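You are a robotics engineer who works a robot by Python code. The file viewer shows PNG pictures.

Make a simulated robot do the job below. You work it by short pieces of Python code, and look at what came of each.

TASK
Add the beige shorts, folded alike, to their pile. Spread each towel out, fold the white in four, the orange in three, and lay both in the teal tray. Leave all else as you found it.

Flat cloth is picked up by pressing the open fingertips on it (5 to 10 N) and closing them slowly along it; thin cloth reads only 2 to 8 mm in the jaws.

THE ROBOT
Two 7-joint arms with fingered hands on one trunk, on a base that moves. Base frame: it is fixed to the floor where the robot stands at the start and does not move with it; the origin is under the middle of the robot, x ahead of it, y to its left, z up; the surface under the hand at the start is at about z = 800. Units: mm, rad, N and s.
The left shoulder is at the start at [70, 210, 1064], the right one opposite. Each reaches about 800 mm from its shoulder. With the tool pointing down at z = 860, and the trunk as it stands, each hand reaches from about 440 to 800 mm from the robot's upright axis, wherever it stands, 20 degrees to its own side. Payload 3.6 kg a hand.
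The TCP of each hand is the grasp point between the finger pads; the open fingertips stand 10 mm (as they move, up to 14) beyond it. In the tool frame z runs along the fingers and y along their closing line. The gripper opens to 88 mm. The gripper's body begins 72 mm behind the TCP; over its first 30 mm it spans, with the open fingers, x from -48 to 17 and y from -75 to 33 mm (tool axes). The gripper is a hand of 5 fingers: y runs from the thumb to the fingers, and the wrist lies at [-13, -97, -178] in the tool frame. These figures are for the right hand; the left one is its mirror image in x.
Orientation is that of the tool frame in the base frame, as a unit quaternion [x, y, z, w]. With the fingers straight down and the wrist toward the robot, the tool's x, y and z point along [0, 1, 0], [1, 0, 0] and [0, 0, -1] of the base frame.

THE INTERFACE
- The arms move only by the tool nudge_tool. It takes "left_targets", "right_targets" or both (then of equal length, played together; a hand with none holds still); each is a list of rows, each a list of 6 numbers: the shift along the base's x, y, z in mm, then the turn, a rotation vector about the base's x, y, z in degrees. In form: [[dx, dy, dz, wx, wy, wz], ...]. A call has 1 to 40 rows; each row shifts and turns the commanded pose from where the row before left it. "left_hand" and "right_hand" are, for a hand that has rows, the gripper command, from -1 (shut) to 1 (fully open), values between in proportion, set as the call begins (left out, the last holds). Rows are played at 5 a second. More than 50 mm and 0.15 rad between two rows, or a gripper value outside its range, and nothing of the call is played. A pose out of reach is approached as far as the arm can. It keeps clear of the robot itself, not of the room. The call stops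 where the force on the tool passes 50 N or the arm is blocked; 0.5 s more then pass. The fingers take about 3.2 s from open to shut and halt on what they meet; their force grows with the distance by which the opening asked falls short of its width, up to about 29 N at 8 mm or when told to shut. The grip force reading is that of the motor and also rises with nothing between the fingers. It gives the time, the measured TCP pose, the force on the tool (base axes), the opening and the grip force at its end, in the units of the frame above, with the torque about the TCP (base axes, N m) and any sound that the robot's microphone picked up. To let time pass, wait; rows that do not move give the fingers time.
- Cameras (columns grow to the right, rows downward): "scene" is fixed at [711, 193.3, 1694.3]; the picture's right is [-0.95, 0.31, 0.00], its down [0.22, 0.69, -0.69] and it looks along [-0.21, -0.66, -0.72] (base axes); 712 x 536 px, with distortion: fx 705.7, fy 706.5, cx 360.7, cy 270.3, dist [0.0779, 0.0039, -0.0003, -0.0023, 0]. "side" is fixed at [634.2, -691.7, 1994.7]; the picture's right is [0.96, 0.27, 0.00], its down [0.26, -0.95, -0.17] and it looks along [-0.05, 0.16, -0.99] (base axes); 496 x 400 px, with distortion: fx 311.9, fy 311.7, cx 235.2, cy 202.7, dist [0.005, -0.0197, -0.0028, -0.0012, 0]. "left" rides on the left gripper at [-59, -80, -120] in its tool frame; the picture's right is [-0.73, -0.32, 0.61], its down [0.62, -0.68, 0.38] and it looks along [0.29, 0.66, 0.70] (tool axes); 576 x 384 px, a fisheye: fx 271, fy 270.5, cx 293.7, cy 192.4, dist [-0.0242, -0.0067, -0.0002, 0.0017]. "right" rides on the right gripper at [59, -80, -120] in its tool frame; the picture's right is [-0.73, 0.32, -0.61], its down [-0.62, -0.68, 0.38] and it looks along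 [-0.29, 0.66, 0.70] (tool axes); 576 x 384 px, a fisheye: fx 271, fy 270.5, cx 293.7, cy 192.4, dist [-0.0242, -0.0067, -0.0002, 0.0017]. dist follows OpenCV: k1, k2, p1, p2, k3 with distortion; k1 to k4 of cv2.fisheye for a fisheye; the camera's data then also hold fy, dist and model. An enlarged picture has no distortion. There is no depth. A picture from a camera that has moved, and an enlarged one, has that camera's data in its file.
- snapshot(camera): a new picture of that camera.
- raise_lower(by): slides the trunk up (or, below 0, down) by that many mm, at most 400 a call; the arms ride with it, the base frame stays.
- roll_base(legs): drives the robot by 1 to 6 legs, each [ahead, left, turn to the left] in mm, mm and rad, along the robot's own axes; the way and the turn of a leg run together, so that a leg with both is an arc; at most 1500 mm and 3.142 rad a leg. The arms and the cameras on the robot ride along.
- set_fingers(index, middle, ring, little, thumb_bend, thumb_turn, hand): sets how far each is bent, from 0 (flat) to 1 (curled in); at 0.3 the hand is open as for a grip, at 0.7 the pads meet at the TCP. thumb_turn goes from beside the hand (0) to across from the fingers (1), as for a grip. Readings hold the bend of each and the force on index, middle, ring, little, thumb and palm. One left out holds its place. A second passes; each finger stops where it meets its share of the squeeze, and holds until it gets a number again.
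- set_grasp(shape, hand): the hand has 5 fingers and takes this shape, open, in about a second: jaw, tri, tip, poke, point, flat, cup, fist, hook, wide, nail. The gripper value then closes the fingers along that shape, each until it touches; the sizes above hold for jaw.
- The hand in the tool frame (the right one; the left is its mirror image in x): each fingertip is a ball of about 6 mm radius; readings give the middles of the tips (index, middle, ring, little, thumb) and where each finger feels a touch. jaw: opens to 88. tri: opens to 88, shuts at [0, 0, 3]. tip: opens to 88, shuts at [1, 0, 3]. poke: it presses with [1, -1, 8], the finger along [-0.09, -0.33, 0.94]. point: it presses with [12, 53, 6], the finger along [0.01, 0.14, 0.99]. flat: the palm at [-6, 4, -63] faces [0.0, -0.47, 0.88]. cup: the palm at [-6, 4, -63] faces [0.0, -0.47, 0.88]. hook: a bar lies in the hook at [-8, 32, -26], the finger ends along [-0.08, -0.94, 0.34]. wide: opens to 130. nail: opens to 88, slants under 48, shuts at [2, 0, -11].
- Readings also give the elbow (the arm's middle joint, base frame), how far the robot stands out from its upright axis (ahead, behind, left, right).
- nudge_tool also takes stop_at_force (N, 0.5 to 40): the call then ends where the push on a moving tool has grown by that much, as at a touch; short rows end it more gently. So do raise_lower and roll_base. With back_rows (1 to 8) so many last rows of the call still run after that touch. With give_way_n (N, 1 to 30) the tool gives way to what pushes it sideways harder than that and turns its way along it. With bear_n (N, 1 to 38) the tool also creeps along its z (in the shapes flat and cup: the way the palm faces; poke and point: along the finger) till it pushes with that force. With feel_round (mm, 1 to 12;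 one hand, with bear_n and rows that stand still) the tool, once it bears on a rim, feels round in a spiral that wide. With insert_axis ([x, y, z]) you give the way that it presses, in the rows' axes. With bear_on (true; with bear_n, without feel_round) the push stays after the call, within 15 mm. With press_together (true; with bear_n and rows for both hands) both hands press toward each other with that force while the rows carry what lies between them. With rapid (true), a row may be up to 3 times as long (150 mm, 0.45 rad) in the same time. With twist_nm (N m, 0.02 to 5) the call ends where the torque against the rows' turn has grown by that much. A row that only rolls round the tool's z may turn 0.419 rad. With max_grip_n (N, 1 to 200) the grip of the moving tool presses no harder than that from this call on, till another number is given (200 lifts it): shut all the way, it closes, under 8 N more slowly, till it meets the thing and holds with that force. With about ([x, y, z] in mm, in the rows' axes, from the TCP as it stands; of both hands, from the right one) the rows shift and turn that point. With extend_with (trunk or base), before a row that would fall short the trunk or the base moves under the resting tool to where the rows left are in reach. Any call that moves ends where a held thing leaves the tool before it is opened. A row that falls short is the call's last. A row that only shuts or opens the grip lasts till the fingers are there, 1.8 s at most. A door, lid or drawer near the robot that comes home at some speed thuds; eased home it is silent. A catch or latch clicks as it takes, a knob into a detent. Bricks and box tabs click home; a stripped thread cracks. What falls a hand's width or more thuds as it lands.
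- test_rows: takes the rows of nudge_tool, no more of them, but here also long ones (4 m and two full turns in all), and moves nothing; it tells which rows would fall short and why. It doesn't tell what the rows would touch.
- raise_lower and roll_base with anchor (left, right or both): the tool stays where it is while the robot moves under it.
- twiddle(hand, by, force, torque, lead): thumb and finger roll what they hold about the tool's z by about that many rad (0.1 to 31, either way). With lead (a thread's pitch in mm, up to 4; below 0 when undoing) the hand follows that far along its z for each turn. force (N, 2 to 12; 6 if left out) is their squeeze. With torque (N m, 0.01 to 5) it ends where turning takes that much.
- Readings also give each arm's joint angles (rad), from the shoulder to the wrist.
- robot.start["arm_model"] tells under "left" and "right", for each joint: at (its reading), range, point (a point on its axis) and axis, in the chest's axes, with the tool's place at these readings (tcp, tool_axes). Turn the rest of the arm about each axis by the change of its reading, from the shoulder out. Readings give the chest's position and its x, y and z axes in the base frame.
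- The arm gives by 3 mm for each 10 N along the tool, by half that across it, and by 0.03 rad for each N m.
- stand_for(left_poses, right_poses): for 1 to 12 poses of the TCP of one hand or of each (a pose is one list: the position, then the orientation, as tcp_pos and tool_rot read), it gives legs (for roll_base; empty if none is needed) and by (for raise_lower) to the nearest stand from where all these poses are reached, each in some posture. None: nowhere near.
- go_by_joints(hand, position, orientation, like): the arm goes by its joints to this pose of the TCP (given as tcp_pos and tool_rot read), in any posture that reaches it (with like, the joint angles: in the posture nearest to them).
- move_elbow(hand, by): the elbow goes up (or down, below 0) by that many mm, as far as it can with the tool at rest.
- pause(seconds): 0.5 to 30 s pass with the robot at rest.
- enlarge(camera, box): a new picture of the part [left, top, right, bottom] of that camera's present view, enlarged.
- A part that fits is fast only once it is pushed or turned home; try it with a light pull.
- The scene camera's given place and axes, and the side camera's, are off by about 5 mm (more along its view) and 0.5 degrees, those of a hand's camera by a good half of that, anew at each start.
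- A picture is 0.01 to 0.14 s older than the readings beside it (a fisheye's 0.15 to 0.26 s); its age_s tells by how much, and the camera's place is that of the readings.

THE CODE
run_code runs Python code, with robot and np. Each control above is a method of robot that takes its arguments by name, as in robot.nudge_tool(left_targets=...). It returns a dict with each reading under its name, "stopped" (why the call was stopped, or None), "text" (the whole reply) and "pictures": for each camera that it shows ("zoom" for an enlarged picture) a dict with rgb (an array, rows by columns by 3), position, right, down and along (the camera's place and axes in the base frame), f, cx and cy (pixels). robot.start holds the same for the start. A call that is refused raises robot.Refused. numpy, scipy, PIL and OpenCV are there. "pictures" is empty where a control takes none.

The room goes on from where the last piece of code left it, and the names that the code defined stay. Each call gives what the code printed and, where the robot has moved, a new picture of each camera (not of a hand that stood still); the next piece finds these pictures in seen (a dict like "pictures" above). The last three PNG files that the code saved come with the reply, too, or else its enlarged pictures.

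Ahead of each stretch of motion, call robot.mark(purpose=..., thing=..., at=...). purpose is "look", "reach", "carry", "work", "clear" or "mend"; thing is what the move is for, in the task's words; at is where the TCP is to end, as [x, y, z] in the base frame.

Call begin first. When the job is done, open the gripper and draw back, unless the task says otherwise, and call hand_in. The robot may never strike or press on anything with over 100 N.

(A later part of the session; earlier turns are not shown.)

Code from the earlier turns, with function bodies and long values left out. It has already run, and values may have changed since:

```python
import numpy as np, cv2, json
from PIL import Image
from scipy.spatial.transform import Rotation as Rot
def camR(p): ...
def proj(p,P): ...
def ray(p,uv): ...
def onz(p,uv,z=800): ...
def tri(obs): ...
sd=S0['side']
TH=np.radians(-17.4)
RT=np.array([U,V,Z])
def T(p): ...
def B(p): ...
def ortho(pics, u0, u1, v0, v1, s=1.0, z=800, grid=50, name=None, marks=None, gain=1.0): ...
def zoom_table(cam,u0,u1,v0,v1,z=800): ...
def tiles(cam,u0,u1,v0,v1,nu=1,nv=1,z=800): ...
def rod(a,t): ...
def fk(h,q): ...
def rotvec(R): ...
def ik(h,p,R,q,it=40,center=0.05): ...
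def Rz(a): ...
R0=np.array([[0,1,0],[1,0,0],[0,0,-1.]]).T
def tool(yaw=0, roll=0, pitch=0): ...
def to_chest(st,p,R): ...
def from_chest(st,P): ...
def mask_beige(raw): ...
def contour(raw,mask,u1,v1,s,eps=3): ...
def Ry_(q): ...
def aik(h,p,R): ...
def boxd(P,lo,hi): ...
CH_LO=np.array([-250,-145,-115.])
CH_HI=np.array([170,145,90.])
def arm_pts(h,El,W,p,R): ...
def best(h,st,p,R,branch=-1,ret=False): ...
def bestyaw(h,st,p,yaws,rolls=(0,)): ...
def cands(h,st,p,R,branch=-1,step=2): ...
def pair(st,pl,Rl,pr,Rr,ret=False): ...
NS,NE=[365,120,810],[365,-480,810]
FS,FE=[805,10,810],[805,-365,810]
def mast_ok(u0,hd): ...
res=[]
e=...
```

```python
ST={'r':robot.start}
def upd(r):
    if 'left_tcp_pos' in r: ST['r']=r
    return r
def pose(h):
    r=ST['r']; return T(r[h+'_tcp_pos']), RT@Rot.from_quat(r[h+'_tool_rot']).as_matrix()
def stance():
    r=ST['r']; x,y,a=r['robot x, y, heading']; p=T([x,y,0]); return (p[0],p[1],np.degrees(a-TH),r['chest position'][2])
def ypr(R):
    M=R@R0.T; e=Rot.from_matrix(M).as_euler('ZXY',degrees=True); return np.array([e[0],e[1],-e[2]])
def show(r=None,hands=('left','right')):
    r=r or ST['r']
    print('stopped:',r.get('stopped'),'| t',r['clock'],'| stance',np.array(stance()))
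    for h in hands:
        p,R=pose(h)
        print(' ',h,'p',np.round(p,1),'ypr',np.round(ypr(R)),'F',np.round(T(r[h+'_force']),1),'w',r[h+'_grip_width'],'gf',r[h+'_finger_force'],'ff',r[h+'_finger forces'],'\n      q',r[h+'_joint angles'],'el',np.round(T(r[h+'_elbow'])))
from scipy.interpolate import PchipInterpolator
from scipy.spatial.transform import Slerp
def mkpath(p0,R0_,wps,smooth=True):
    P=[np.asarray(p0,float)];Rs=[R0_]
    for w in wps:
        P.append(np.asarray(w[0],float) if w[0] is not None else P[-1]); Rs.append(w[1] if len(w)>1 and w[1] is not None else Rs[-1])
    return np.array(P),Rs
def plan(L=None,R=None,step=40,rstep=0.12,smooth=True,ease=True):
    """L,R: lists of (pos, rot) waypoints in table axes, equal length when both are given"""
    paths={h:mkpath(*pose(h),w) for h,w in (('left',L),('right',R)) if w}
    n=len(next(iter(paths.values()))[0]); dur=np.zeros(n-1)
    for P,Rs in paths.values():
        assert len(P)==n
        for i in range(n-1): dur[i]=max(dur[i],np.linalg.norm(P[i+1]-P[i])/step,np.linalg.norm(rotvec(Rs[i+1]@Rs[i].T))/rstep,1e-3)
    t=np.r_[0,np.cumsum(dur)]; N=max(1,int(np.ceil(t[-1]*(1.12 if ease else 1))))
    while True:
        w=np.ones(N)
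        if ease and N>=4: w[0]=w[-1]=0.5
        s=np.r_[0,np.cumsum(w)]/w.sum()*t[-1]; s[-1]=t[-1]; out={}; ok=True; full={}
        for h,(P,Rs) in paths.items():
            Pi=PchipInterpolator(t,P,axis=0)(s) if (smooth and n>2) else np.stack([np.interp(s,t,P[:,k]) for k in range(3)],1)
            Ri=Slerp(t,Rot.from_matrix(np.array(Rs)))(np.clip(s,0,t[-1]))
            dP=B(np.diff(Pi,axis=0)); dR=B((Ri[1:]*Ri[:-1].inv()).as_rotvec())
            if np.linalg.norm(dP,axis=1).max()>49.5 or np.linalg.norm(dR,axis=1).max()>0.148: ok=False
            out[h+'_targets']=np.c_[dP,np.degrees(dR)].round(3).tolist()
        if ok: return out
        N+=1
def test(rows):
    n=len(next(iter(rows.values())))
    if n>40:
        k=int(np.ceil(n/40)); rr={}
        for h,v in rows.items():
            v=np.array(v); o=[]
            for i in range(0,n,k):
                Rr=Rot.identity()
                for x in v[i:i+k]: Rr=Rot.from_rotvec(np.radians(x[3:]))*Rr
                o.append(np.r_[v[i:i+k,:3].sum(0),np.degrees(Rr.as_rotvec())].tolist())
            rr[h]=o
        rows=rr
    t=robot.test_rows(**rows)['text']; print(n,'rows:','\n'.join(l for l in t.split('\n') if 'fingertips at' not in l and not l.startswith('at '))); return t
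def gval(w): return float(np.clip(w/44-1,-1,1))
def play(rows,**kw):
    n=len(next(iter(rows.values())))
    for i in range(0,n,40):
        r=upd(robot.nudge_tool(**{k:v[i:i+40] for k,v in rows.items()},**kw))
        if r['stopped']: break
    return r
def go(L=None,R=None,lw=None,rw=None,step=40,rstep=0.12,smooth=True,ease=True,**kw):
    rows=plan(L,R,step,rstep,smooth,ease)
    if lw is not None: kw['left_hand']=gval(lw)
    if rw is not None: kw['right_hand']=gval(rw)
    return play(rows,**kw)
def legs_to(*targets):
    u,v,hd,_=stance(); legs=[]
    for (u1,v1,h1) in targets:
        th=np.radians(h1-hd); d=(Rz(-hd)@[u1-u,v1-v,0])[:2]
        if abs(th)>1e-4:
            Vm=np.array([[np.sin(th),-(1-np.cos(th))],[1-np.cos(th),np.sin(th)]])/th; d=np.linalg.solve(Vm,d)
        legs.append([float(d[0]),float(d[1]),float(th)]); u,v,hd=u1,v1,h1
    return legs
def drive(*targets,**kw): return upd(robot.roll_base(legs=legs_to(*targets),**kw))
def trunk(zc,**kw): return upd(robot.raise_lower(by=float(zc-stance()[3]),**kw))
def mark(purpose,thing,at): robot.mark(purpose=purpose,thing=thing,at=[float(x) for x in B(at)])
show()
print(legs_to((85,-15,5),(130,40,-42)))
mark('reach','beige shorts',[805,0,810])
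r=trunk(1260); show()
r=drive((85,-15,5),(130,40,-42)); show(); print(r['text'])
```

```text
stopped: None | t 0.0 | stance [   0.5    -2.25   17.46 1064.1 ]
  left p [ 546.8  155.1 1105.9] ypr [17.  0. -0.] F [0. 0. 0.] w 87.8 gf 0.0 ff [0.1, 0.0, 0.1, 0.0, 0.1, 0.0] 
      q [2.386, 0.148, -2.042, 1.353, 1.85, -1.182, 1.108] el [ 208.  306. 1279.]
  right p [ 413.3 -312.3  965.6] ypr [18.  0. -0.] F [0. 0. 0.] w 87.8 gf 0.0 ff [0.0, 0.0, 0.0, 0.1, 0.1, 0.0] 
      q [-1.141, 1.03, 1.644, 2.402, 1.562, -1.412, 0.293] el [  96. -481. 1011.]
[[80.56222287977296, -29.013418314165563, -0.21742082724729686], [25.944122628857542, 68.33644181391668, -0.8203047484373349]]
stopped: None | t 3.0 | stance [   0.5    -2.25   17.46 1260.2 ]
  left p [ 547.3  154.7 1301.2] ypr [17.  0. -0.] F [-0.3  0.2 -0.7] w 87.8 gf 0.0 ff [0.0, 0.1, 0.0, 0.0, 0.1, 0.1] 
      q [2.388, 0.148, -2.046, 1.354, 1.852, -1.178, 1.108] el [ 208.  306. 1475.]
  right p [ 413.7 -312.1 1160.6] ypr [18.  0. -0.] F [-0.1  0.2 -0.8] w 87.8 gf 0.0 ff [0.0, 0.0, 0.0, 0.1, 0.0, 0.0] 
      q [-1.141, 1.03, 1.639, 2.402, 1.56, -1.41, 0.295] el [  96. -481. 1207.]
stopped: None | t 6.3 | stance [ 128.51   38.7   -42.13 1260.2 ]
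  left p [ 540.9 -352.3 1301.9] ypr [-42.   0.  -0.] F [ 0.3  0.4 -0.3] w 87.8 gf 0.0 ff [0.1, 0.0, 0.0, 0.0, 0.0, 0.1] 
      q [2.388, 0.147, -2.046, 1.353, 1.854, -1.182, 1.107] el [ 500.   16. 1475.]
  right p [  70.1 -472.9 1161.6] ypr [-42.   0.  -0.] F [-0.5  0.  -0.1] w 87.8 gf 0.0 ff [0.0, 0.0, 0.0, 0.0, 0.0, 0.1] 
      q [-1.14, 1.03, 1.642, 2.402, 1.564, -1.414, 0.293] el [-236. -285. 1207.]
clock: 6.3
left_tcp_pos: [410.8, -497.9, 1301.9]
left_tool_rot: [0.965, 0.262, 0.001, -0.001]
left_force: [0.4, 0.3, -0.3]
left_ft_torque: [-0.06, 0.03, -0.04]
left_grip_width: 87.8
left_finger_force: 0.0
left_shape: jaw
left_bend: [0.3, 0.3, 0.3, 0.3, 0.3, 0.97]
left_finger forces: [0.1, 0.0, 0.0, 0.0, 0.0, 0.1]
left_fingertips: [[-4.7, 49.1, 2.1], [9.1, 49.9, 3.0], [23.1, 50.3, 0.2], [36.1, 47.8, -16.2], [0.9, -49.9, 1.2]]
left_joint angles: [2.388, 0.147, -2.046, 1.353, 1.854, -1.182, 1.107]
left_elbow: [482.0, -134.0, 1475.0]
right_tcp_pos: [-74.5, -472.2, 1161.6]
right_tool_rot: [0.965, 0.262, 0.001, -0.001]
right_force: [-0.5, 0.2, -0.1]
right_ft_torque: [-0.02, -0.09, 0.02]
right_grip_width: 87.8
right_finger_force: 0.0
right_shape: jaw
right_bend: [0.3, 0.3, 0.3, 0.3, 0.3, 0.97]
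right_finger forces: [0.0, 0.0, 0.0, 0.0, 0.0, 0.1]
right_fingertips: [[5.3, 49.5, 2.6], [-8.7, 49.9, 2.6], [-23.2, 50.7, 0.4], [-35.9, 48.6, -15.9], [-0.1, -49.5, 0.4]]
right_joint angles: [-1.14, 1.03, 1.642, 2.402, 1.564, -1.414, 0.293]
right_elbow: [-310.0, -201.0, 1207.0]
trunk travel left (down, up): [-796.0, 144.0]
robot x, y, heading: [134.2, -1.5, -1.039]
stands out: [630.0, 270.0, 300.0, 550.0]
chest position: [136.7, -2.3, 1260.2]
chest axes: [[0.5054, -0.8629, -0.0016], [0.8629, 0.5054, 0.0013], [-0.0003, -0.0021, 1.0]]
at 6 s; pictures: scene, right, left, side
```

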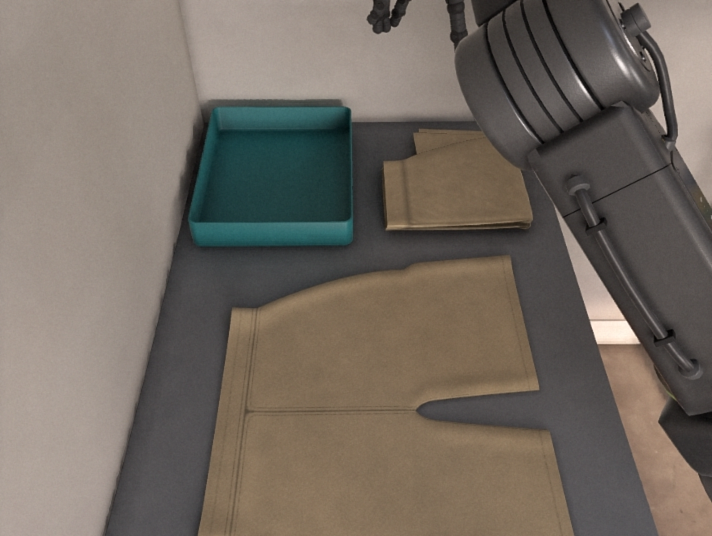

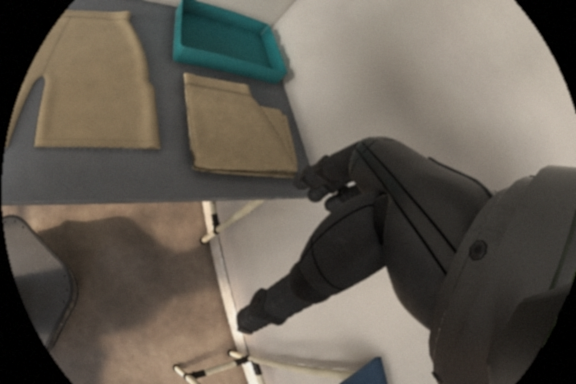

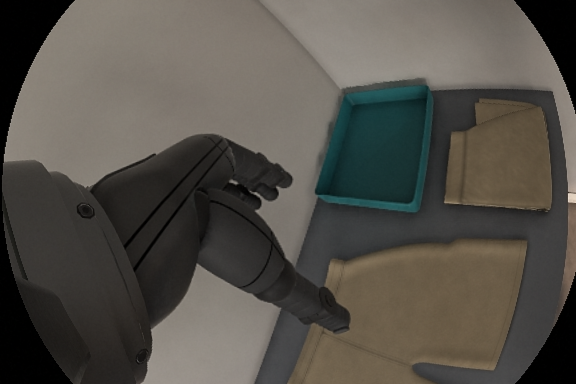

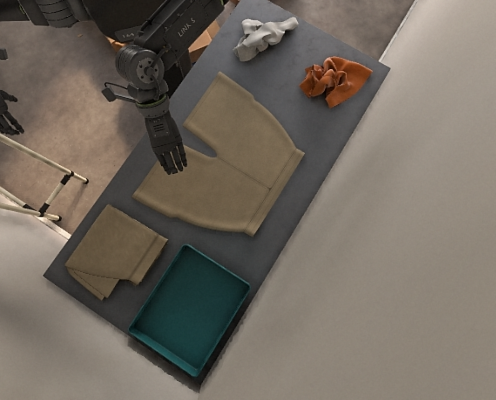

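```python
K1=dict(seen)
zr=robot.enlarge(camera='right',box=[0,170,300,384])['pictures']['zoom']
Image.fromarray(np.clip(zr['rgb']*1.3,0,255).astype(np.uint8)).resize((1152,int(1152*zr['rgb'].shape[0]/zr['rgb'].shape[1]))).save('za.png')
ortho(K1['right'],-500,600,-1100,300,0.7,z=0,grid=100,name='floor.png',gain=1.3)
zl=robot.enlarge(camera='left',box=[300,70,576,384])['pictures']['zoom']
ortho([K1['left'],zl],200,1000,-980,-100,1.2,z=800,name='ol.png',gain=1.3)
rows=plan(L=[([740,-80,1020],tool(-75,15)),([803,-2,850],tool(-90,20))],R=[([320,-130,990],tool(55)),([366,105,850],tool(85))])
test(rows);
```

```text
24 rows: right hand would fall short: row 4, 5, 6, 7, 8, 9, 10, 11, 12, 13, 14, 15, 16, 17, 18, 19, 20, 21, 22, 23, 24 (row 4: joint 4 at its end (1 is at the shoulder); short by 21.0 mm and 0.07 rad; another posture of the arm reaches the last pose; with extend_with the robot looks for a place from which the rows are in reach)
at 6 s; pictures: scene, side, za.png, floor.png, ol.png
```

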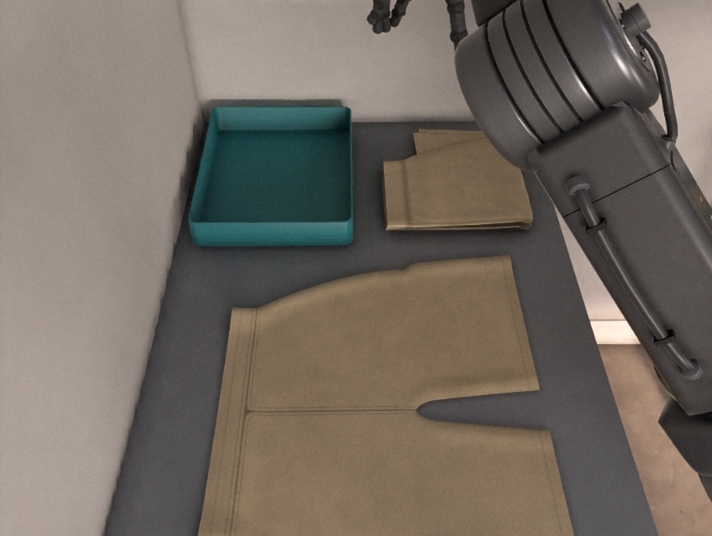

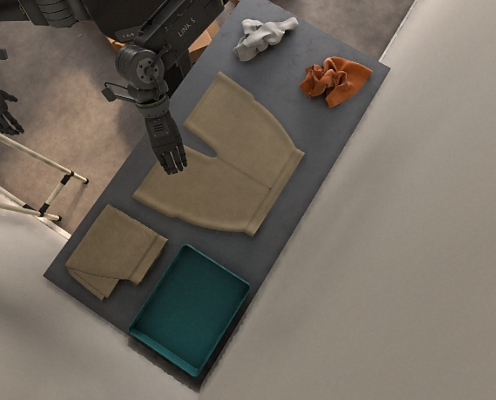

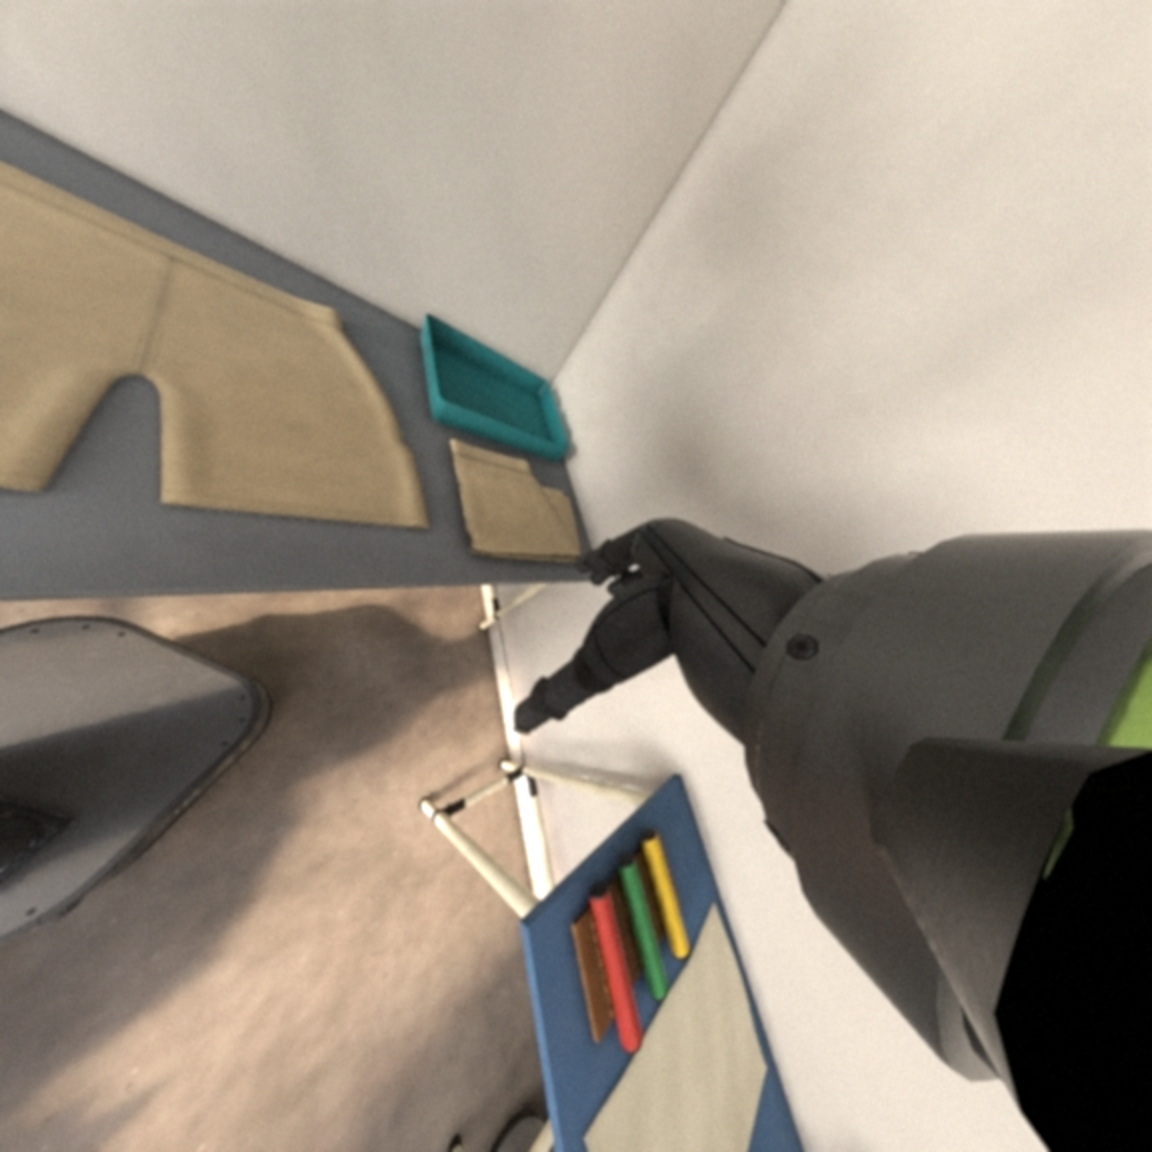

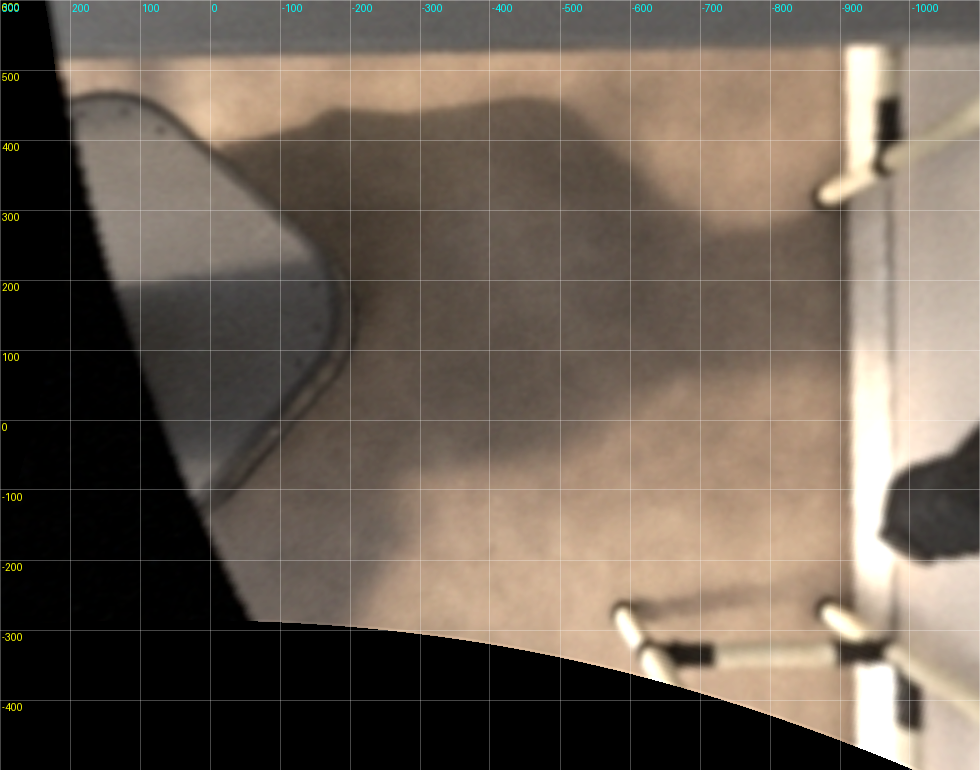

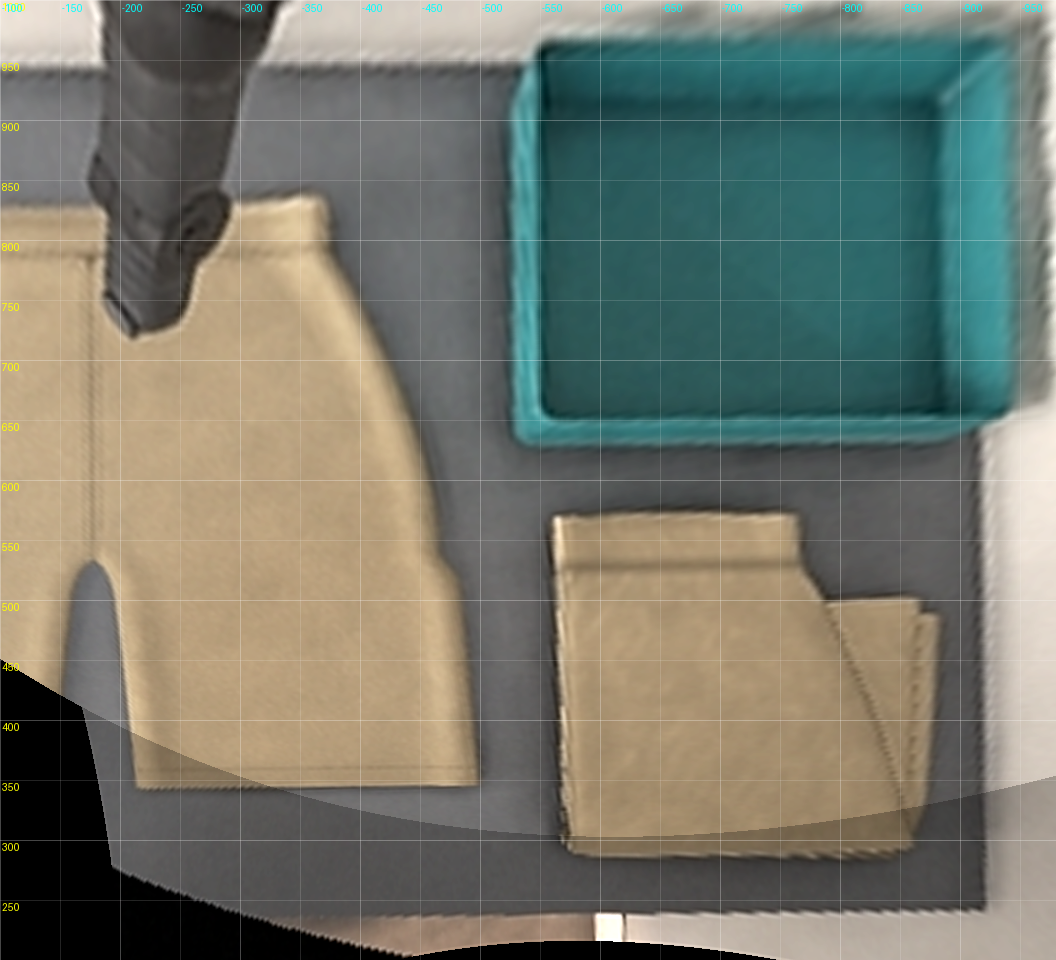

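```python
rows=plan(L=[([620,-280,1180],tool(-55,5)),([750,-100,1000],tool(-75,15)),([803,-2,850],tool(-90,20))],R=[([230,-430,990],tool(0)),([380,-170,910],tool(60)),([366,105,850],tool(88))])
t=test(rows); print(t)
```

```text
25 rows: right hand would fall short: row 14, 15, 16, 17, 18, 19, 20, 21, 22, 23, 24, 25 (row 14: joint 1, 2 at its end (1 is at the shoulder); short by 26.0 mm and 0.07 rad; another posture of the arm reaches the last pose; with extend_with the robot looks for a place from which the rows are in reach)
right hand would fall short: row 14, 15, 16, 17, 18, 19, 20, 21, 22, 23, 24, 25 (row 14: joint 1, 2 at its end (1 is at the shoulder); short by 26.0 mm and 0.07 rad; another posture of the arm reaches the last pose; with extend_with the robot looks for a place from which the rows are in reach)
left fingertips at the last pose, as now bent (base frame): [[747.0, -286.0, 847.0], [760.0, -291.0, 851.0], [772.0, -294.0, 858.0], [779.0, -295.0, 878.0], [781.0, -193.0, 850.0]]
right fingertips at the last pose, as now bent (base frame): [[392.0, 40.0, 849.0], [406.0, 37.0, 848.0], [419.0, 32.0, 851.0], [431.0, 26.0, 867.0], [364.0, -55.0, 850.0]]
at 6 s; pictures: scene, side
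```

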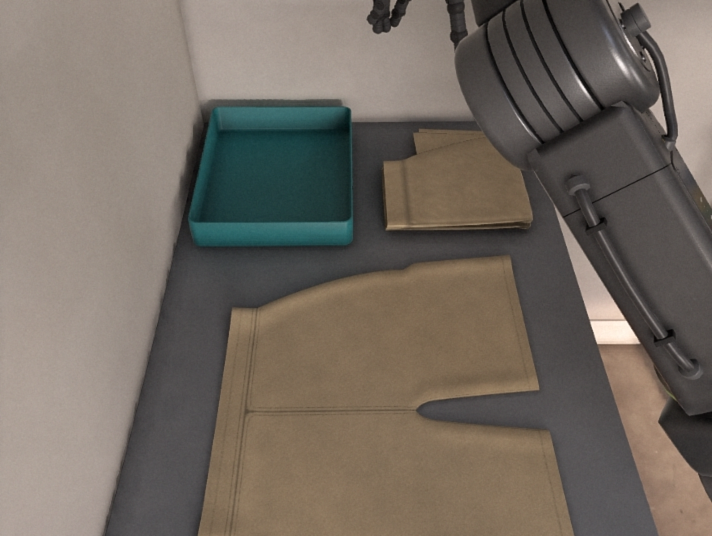

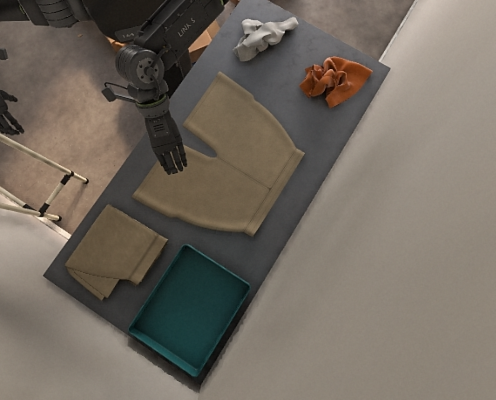

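```python
def quatB(R): return Rot.from_matrix(RT.T@R).as_quat().tolist()
def jpath(h,q1,n=11):
    q0=np.array(ST['r'][h+'_joint angles']); st=stance()
    for s in np.linspace(0,1,n):
        P,R,pts,_=fk(h,q0+(q1-q0)*s); print(np.round(s,1),'tcp',np.round(from_chest(st,P)),'wrist',np.round(from_chest(st,pts[5])),'el',np.round(from_chest(st,pts[3])),'chest d',round(float(boxd(np.array([P,pts[5]]),CH_LO,CH_HI).min())))
s,d=best('right',stance(),[368,85,885],tool(88),ret=True); print(s,d['q'],d['el'],d['cl'],d['mg'])
qR=d['q']; jpath('right',qR)
s,d=best('right',stance(),[366,105,810],tool(88),ret=True); print(s,d['q'],d['el'],d['cl'],d['mg'])
```

```text
0.17846062251863068 [ 0.71 -0.08 -1.61  1.79  1.03 -1.19 -0.5 ] [ 218.9  -255.97 1028.66] 35.692124503726134 0.22514270250980228
0.0 tcp [  69. -471. 1164.] wrist [ -12. -415. 1342.] el [-238. -286. 1207.] chest d 287
0.1 tcp [  64. -471. 1101.] wrist [ -27. -441. 1279.] el [-232. -269. 1161.] chest d 307
0.2 tcp [  86. -455. 1033.] wrist [ -20. -454. 1206.] el [-213. -256. 1110.] chest d 303
0.3 tcp [ 137. -420.  974.] wrist [  17. -453. 1134.] el [-180. -249. 1062.] chest d 294
0.4 tcp [ 210. -366.  933.] wrist [  82. -436. 1074.] el [-134. -246. 1020.] chest d 273
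0.5 tcp [ 291. -293.  916.] wrist [ 168. -399. 1038.] el [ -78. -247.  989.] chest d 241
0.6 tcp [ 361. -204.  921.] wrist [ 257. -340. 1029.] el [ -15. -250.  971.] chest d 219
0.7 tcp [ 406. -107.  935.] wrist [ 332. -263. 1043.] el [  50. -254.  967.] chest d 210
0.8 tcp [417. -14. 942.] wrist [ 379. -173. 1063.] el [ 112. -257.  977.] chest d 178
0.9 tcp [399.  56. 927.] wrist [ 392.  -83. 1075.] el [ 170. -257.  999.] chest d 129
1.0 tcp [369.  85. 885.] wrist [ 378.  -12. 1063.] el [ 220. -256. 1029.] chest d 96
0.29820803448366234 [ 0.53 -0.1  -1.64  1.56  0.93 -1.09 -0.68] [ 191.28 -219.56  998.9 ] 94.60512971442157 0.29820803448366234
at 6 s; pictures: none, as the robot has not moved
```

```python
mark('reach','beige shorts',[368,100,812])
r=upd(robot.go_by_joints(hand='right',position=B([368,85,885]).tolist(),orientation=quatB(tool(88)),like=qR.tolist())); show()
rows=plan(L=[([620,-280,1180],tool(-55,5)),([750,-100,1000],tool(-75,10)),([798,-10,838],tool(-90,12))],R=[([368,90,872],tool(88)),([368,96,855],tool(87)),([368,100,838],tool(86))])
t=test(rows)
if 'fall short' not in t:
    mark('reach','beige shorts',[803,-10,812])
    r=play(rows,left_hand=gval(52),right_hand=gval(52)); show()
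    print(r['left_fingertips'],r['right_fingertips'])
```

```text
stopped: None | t 11.4 | stance [ 128.51   38.7   -42.13 1260.3 ]
  left p [ 542.2 -350.9 1302. ] ypr [-42.   0.  -0.] F [-0.9  0.1 -0.6] w 87.8 gf 0.0 ff [0.1, 0.0, 0.0, 0.0, 0.0, 0.0] 
      q [2.389, 0.147, -2.044, 1.356, 1.854, -1.182, 1.11] el [ 499.   17. 1476.]
  right p [368.   84.9 884.8] ypr [88.  0.  0.] F [-0.4  1.2 -0.4] w 87.8 gf 0.1 ff [0.1, 0.0, 0.0, 0.0, 0.1, 0.0] 
      q [0.702, -0.065, -1.62, 1.808, 1.016, -1.189, -0.494] el [ 219. -256. 1027.]
18 rows: every row is in reach
stopped: None | t 16.4 | stance [ 128.51   38.7   -42.13 1260.2 ]
  left p [796.3  -9.1 838.9] ypr [-90.  12.   0.] F [ 0.4  0.2 -0.9] w 51.8 gf 0.1 ff [0.0, 0.0, 0.0, 0.0, 0.1, 0.0] 
      q [1.124, 1.145, -1.768, 1.302, 2.222, -0.377, -1.286] el [ 604.  257. 1189.]
  right p [367.9 100.1 838.2] ypr [86.  0. -0.] F [-0.5  0.9  0. ] w 53.0 gf 0.1 ff [0.1, 0.0, 0.0, 0.0, 0.1, 0.0] 
      q [0.579, -0.079, -1.635, 1.682, 0.92, -1.136, -0.571] el [ 199. -232. 1005.]
[[-5.1, 31.8, 4.2], [9.0, 31.8, 2.5], [23.0, 32.2, -0.2], [36.5, 34.1, -10.4], [-0.3, -33.3, 2.3]] [[4.2, 32.1, 4.4], [-8.7, 31.7, 3.4], [-23.3, 33.0, 0.5], [-34.2, 33.8, -10.9], [0.2, -32.6, 2.8]]
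at 16 s; pictures: scene, right, left, side
```

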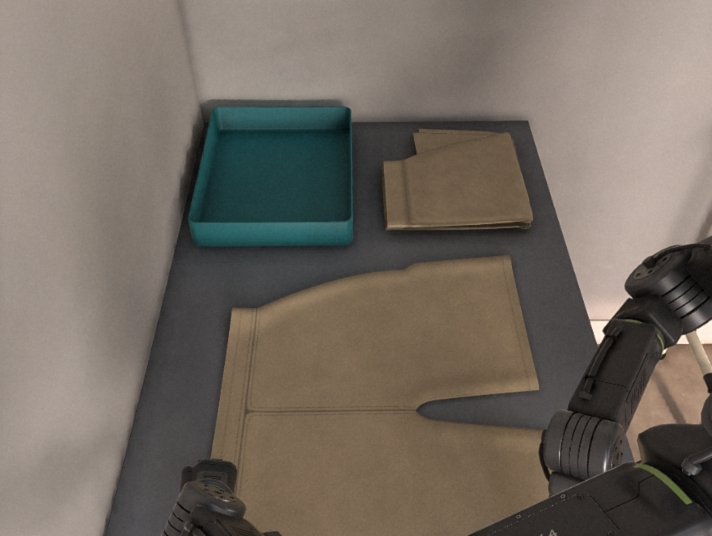

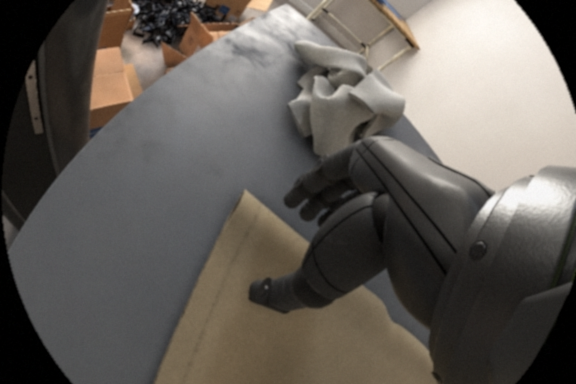

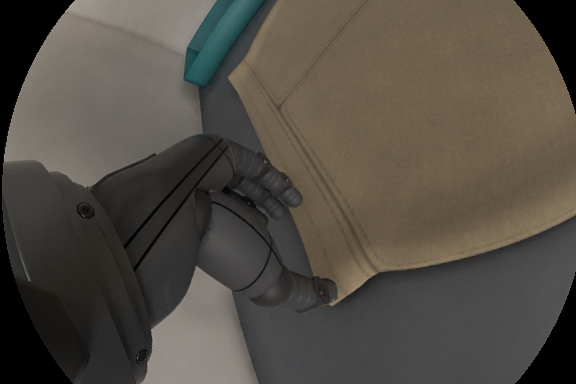

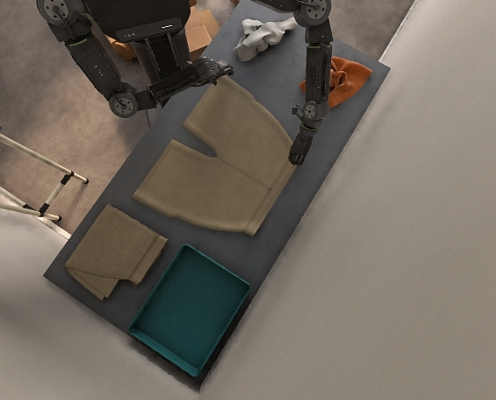

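```python
def tips(h):
    p,R=pose(h); return p+np.array(ST['r'][h+'_fingertips'])@R.T
ortho(seen['right'],300,480,30,210,3,z=803,grid=20,name='a.png',marks=tips('right'),gain=1.3)
ortho(seen['left'],710,890,-100,80,3,z=805,grid=20,name='b.png',marks=tips('left'),gain=1.5)
def hcat(names,out):
    ims=[Image.open(n) for n in names]; W=sum(i.width for i in ims); H=max(i.height for i in ims); o=Image.new('RGB',(W,H)); x=0
    for i in ims: o.paste(i,(x,0)); x+=i.width
    o.save(out)
    import os
    for n in names: os.remove(n)
hcat(['a.png','b.png'],'ab.png')
print(tips('left'),tips('right'))
X,e=tri([(seen['left'],(332,306)),(sd,proj(sd,B([824,21.3,800])))]); print('waist corner',T(X),e)
X,e=tri([(seen['right'],(245,190)),(sd,proj(sd,B([343,135.5,800])))]); print('hem corner',T(X),e)
```

```text
Traceback (most recent call last):
  File "code19", line 4, in <module>
    ortho(seen['right'],300,480,30,210,3,z=803,grid=20,name='a.png',marks=tips('right'),gain=1.3)
    ~~~~~^^^^^^^^^^^^^^^^^^^^^^^^^^^^^^^^^^^^^^^^^^^^^^^^^^^^^^^^^^^^^^^^^^^^^^^^^^^^^^^^^^^^^^^^
  File "code3", line 27, in ortho
    for m in (marks or []):
              ^^^^^^^^^^^
ValueError: The truth value of an array with more than one element is ambiguous. Use a.any() or a.all()
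at 16 s; pictures: none, as the robot has not moved
```

```python
def tips(h):
    p,R=pose(h); return (p+np.array(ST['r'][h+'_fingertips'])@R.T).tolist()
ortho(seen['right'],300,480,30,210,3,z=803,grid=20,name='a.png',marks=tips('right'),gain=1.3)
ortho(seen['left'],710,890,-100,80,3,z=805,grid=20,name='b.png',marks=tips('left'),gain=1.5)
import os
def hcat(names,out):
    ims=[Image.open(n).copy() for n in names]; W=sum(i.width for i in ims); H=max(i.height for i in ims); o=Image.new('RGB',(W,H)); x=0
    for i in ims: o.paste(i,(x,0)); x+=i.width
    for n in names: os.remove(n)
    o.save(out)
hcat(['a.png','b.png'],'ab.png')
print(np.array(tips('left')),np.array(tips('right')))
X,e=tri([(seen['left'],(332,306)),(sd,proj(sd,B([824,21.3,800])))]); print('waist corner',T(X),e)
X,e=tri([(seen['right'],(245,190)),(sd,proj(sd,B([343,135.5,800])))]); print('hem corner',T(X),e)
```

```text
[[792.15 -40.92 833.83]
 [805.6  -40.9  838.39]
 [818.74 -41.28 843.92]
 [829.86 -43.13 856.68]
 [796.42  24.19 836.49]] [[365.71 132.39 833.73]
 [378.56 131.19 834.71]
 [393.22 131.58 837.59]
 [404.16 131.72 848.97]
 [365.66  67.57 835.48]]
waist corner [823.58  20.38 801.48] [0.4817476616467611, 0.4817476616468163]
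hem corner [341.23 138.86 798.99] [2.634705728343226, 2.6347057283431132]
at 16 s; pictures: ab.png
```

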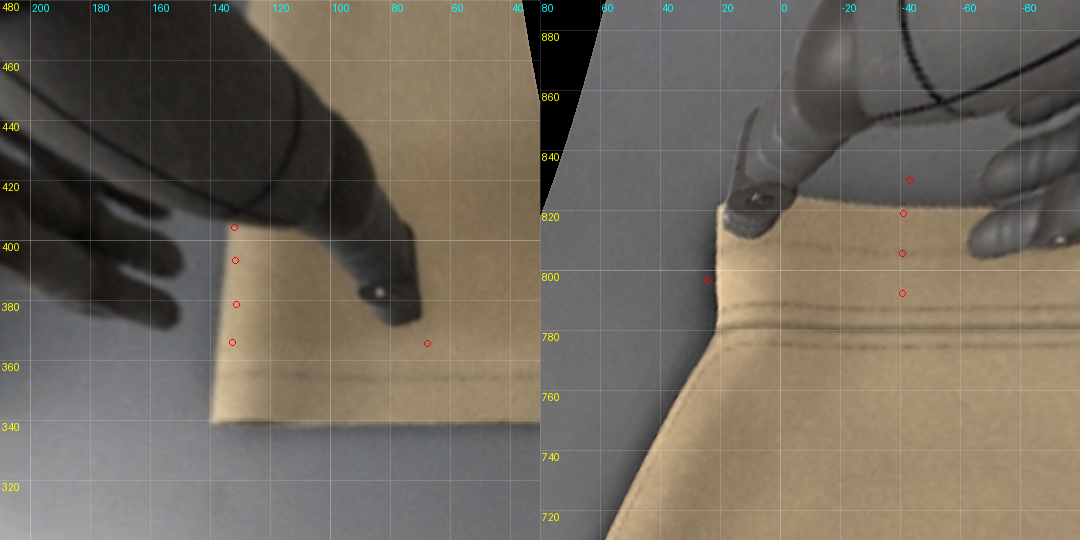

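```python
Z6=[0,0,0,0,0,0]
def still(hands,n): return {h+'_targets':[Z6]*n for h in hands}
r=go(L=[([800,-15,818],None)],R=[([366,101,818],None)],step=12); show()
r=play(still(('left','right'),5),bear_n=7); show()
r=play(still(('left','right'),13),bear_n=7,left_hand=-1,right_hand=-1); show()
print(r['left_fingertips'],r['right_fingertips'])
def zoomtcp(h,half=70):
    p=robot.snapshot(camera=h)['pictures'][h]; c=proj(p,B(pose(h)[0]))
    z=robot.enlarge(camera=h,box=[int(max(0,c[0]-half*1.3)),int(max(0,c[1]-half)),int(min(576,c[0]+half*1.3)),int(min(384,c[1]+half))])['pictures']['zoom']
    Image.fromarray(np.clip(z['rgb']*1.4,0,255).astype(np.uint8)).save(h+'_z.png'); return z
zoomtcp('left');zoomtcp('right');hcat(['left_z.png','right_z.png'],'ab.png')
```

```text
stopped: None | t 17.6 | stance [ 128.51   38.7   -42.13 1259.9 ]
  left p [800.3 -15.4 818.1] ypr [-90.  12.   0.] F [-0.2  0.8  0.2] w 51.8 gf 0.1 ff [0.1, 0.0, 0.0, 0.0, 0.0, 0.0] 
      q [1.045, 1.084, -1.703, 1.208, 2.278, -0.386, -1.368] el [ 604.  244. 1172.]
  right p [365.8 101.2 817.7] ypr [86. -0. -0.] F [0.6 0.5 0.8] w 53.0 gf 0.1 ff [0.0, 0.1, 0.0, 0.0, 0.0, 0.0] 
      q [0.525, -0.07, -1.63, 1.637, 0.881, -1.11, -0.616] el [ 187. -226.  996.]
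stopped: None | t 19.3 | stance [ 128.41   38.67  -42.13 1260.  ]
  left p [801.  -15.5 812.6] ypr [-90.  12.   0.] F [-1.4  0.9  6. ] w 51.5 gf 0.0 ff [0.0, 0.1, 0.0, 0.0, 0.0, 0.0] 
      q [1.005, 1.065, -1.662, 1.169, 2.309, -0.396, -1.417] el [ 603.  240. 1165.]
  right p [366.3 101.9 810.7] ypr [86. -0. -0.] F [ 0.5  0.3 11. ] w 51.5 gf 0.1 ff [0.0, 0.0, 0.0, 0.0, 0.0, 0.0] 
      q [0.52, -0.073, -1.634, 1.607, 0.883, -1.091, -0.637] el [ 186. -223.  995.]
stopped: None | t 24.8 | stance [ 128.51   38.7   -42.13 1259.9 ]
  left p [801.6 -15.  812.2] ypr [-90.  12.   0.] F [-1.5  1.6  7.4] w 3.5 gf 28.8 ff [0.0, 0.0, 0.0, 0.0, 0.2, 0.0] 
      q [1.004, 1.065, -1.658, 1.168, 2.306, -0.396, -1.415] el [ 602.  241. 1164.]
  right p [366.5 101.8 812.7] ypr [86. -0.  0.] F [ 1.9 -0.8  6.1] w 0.0 gf 29.0 ff [0.0, 0.1, 0.0, 0.0, 0.0, 0.0] 
      q [0.52, -0.072, -1.632, 1.616, 0.881, -1.093, -0.634] el [ 187. -224.  996.]
[[-5.1, 23.2, 3.0], [8.4, -11.8, -2.6], [23.4, 6.4, -0.1], [35.1, 7.4, -10.3], [-4.7, 11.8, -5.4]] [[4.7, -0.5, 2.7], [-9.0, 2.0, 5.2], [-23.3, 1.6, 0.8], [-36.2, 0.2, -9.8], [-4.2, -9.8, 1.1]]
at 25 s; pictures: scene, right, left, side, ab.png
```

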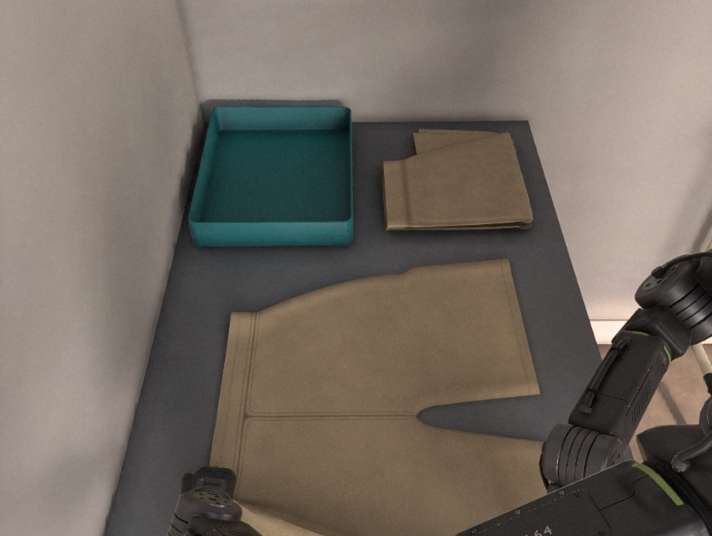

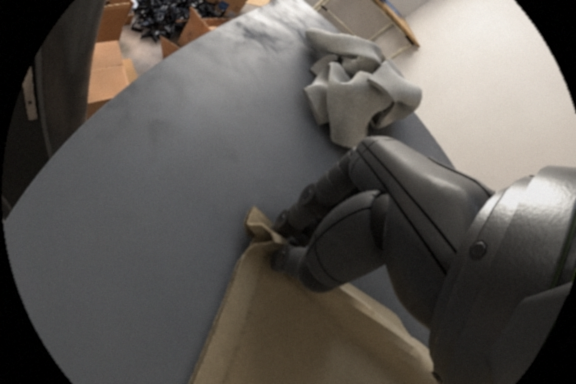

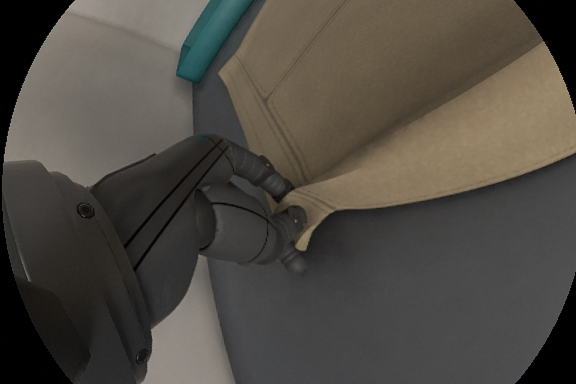

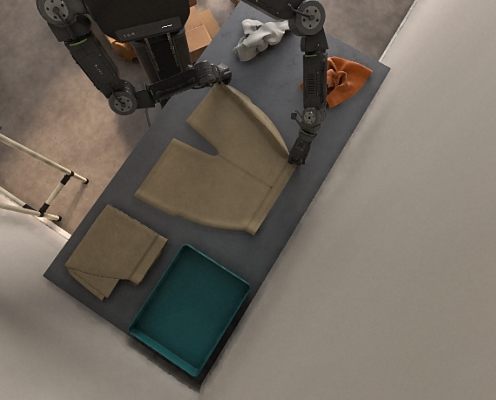

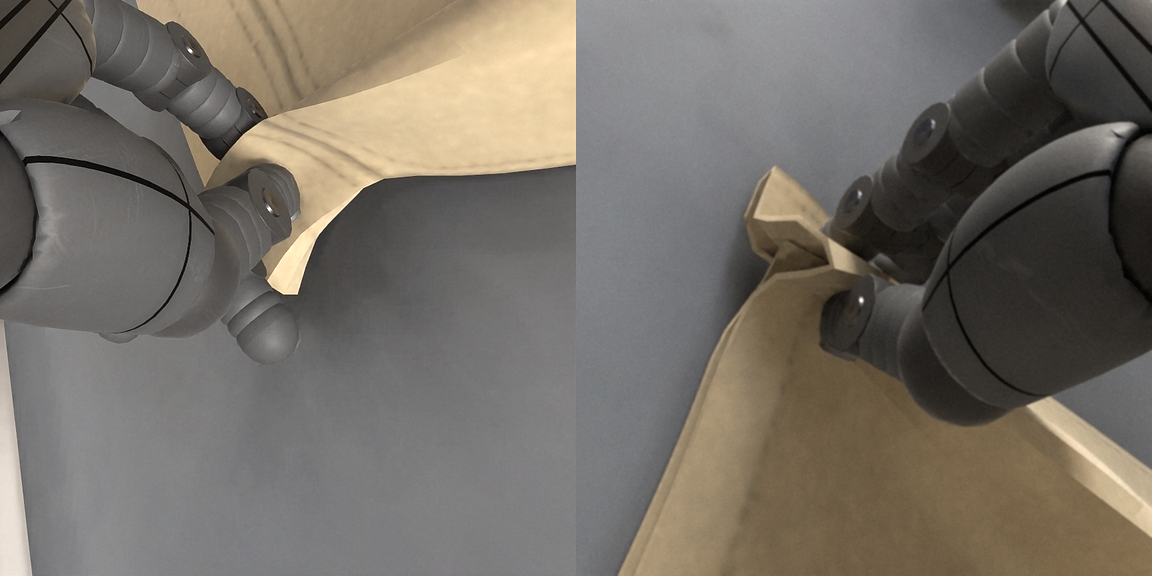

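```python
mark('work','beige shorts',[803,-310,825])
r=go(L=[([802,-22,840],tool(-90,12)),([802,-45,868],tool(-90,12))],R=[([366,88,852],tool(87,0,3)),([366,50,905],tool(88,0,6))],step=18); show()
print(r['left_fingertips'],r['right_fingertips'])
zoomtcp('left');zoomtcp('right');hcat(['left_z.png','right_z.png'],'ab.png')
```

```text
stopped: None | t 26.8 | stance [ 128.51   38.7   -42.13 1260.1 ]
  left p [802.1 -45.  865.1] ypr [-90.  12.  -0.] F [-1.   1.2 -1.3] w 3.2 gf 28.7 ff [0.0, 0.1, 0.0, 0.0, 0.0, 0.0] 
      q [1.236, 1.094, -1.812, 1.307, 2.072, -0.417, -1.082] el [ 613.  239. 1199.]
  right p [365.5  49.7 902.4] ypr [88.  0.  6.] F [ 0.3 -0.  -0.9] w 0.0 gf 28.9 ff [0.0, 0.0, 0.0, 0.0, 0.1, 0.0] 
      q [0.702, 0.079, -1.524, 1.909, 1.136, -1.168, -0.607] el [ 193. -292. 1026.]
[[-5.1, 23.9, 3.0], [8.4, -11.8, -2.6], [23.4, 6.4, -0.1], [35.1, 7.4, -10.3], [-5.4, 13.2, -5.6]] [[5.2, 0.9, 3.4], [-10.4, 1.3, 5.3], [-23.3, 1.6, 0.8], [-36.2, 0.2, -9.8], [-4.2, -9.8, 1.1]]
at 27 s; pictures: scene, right, left, side, ab.png
```

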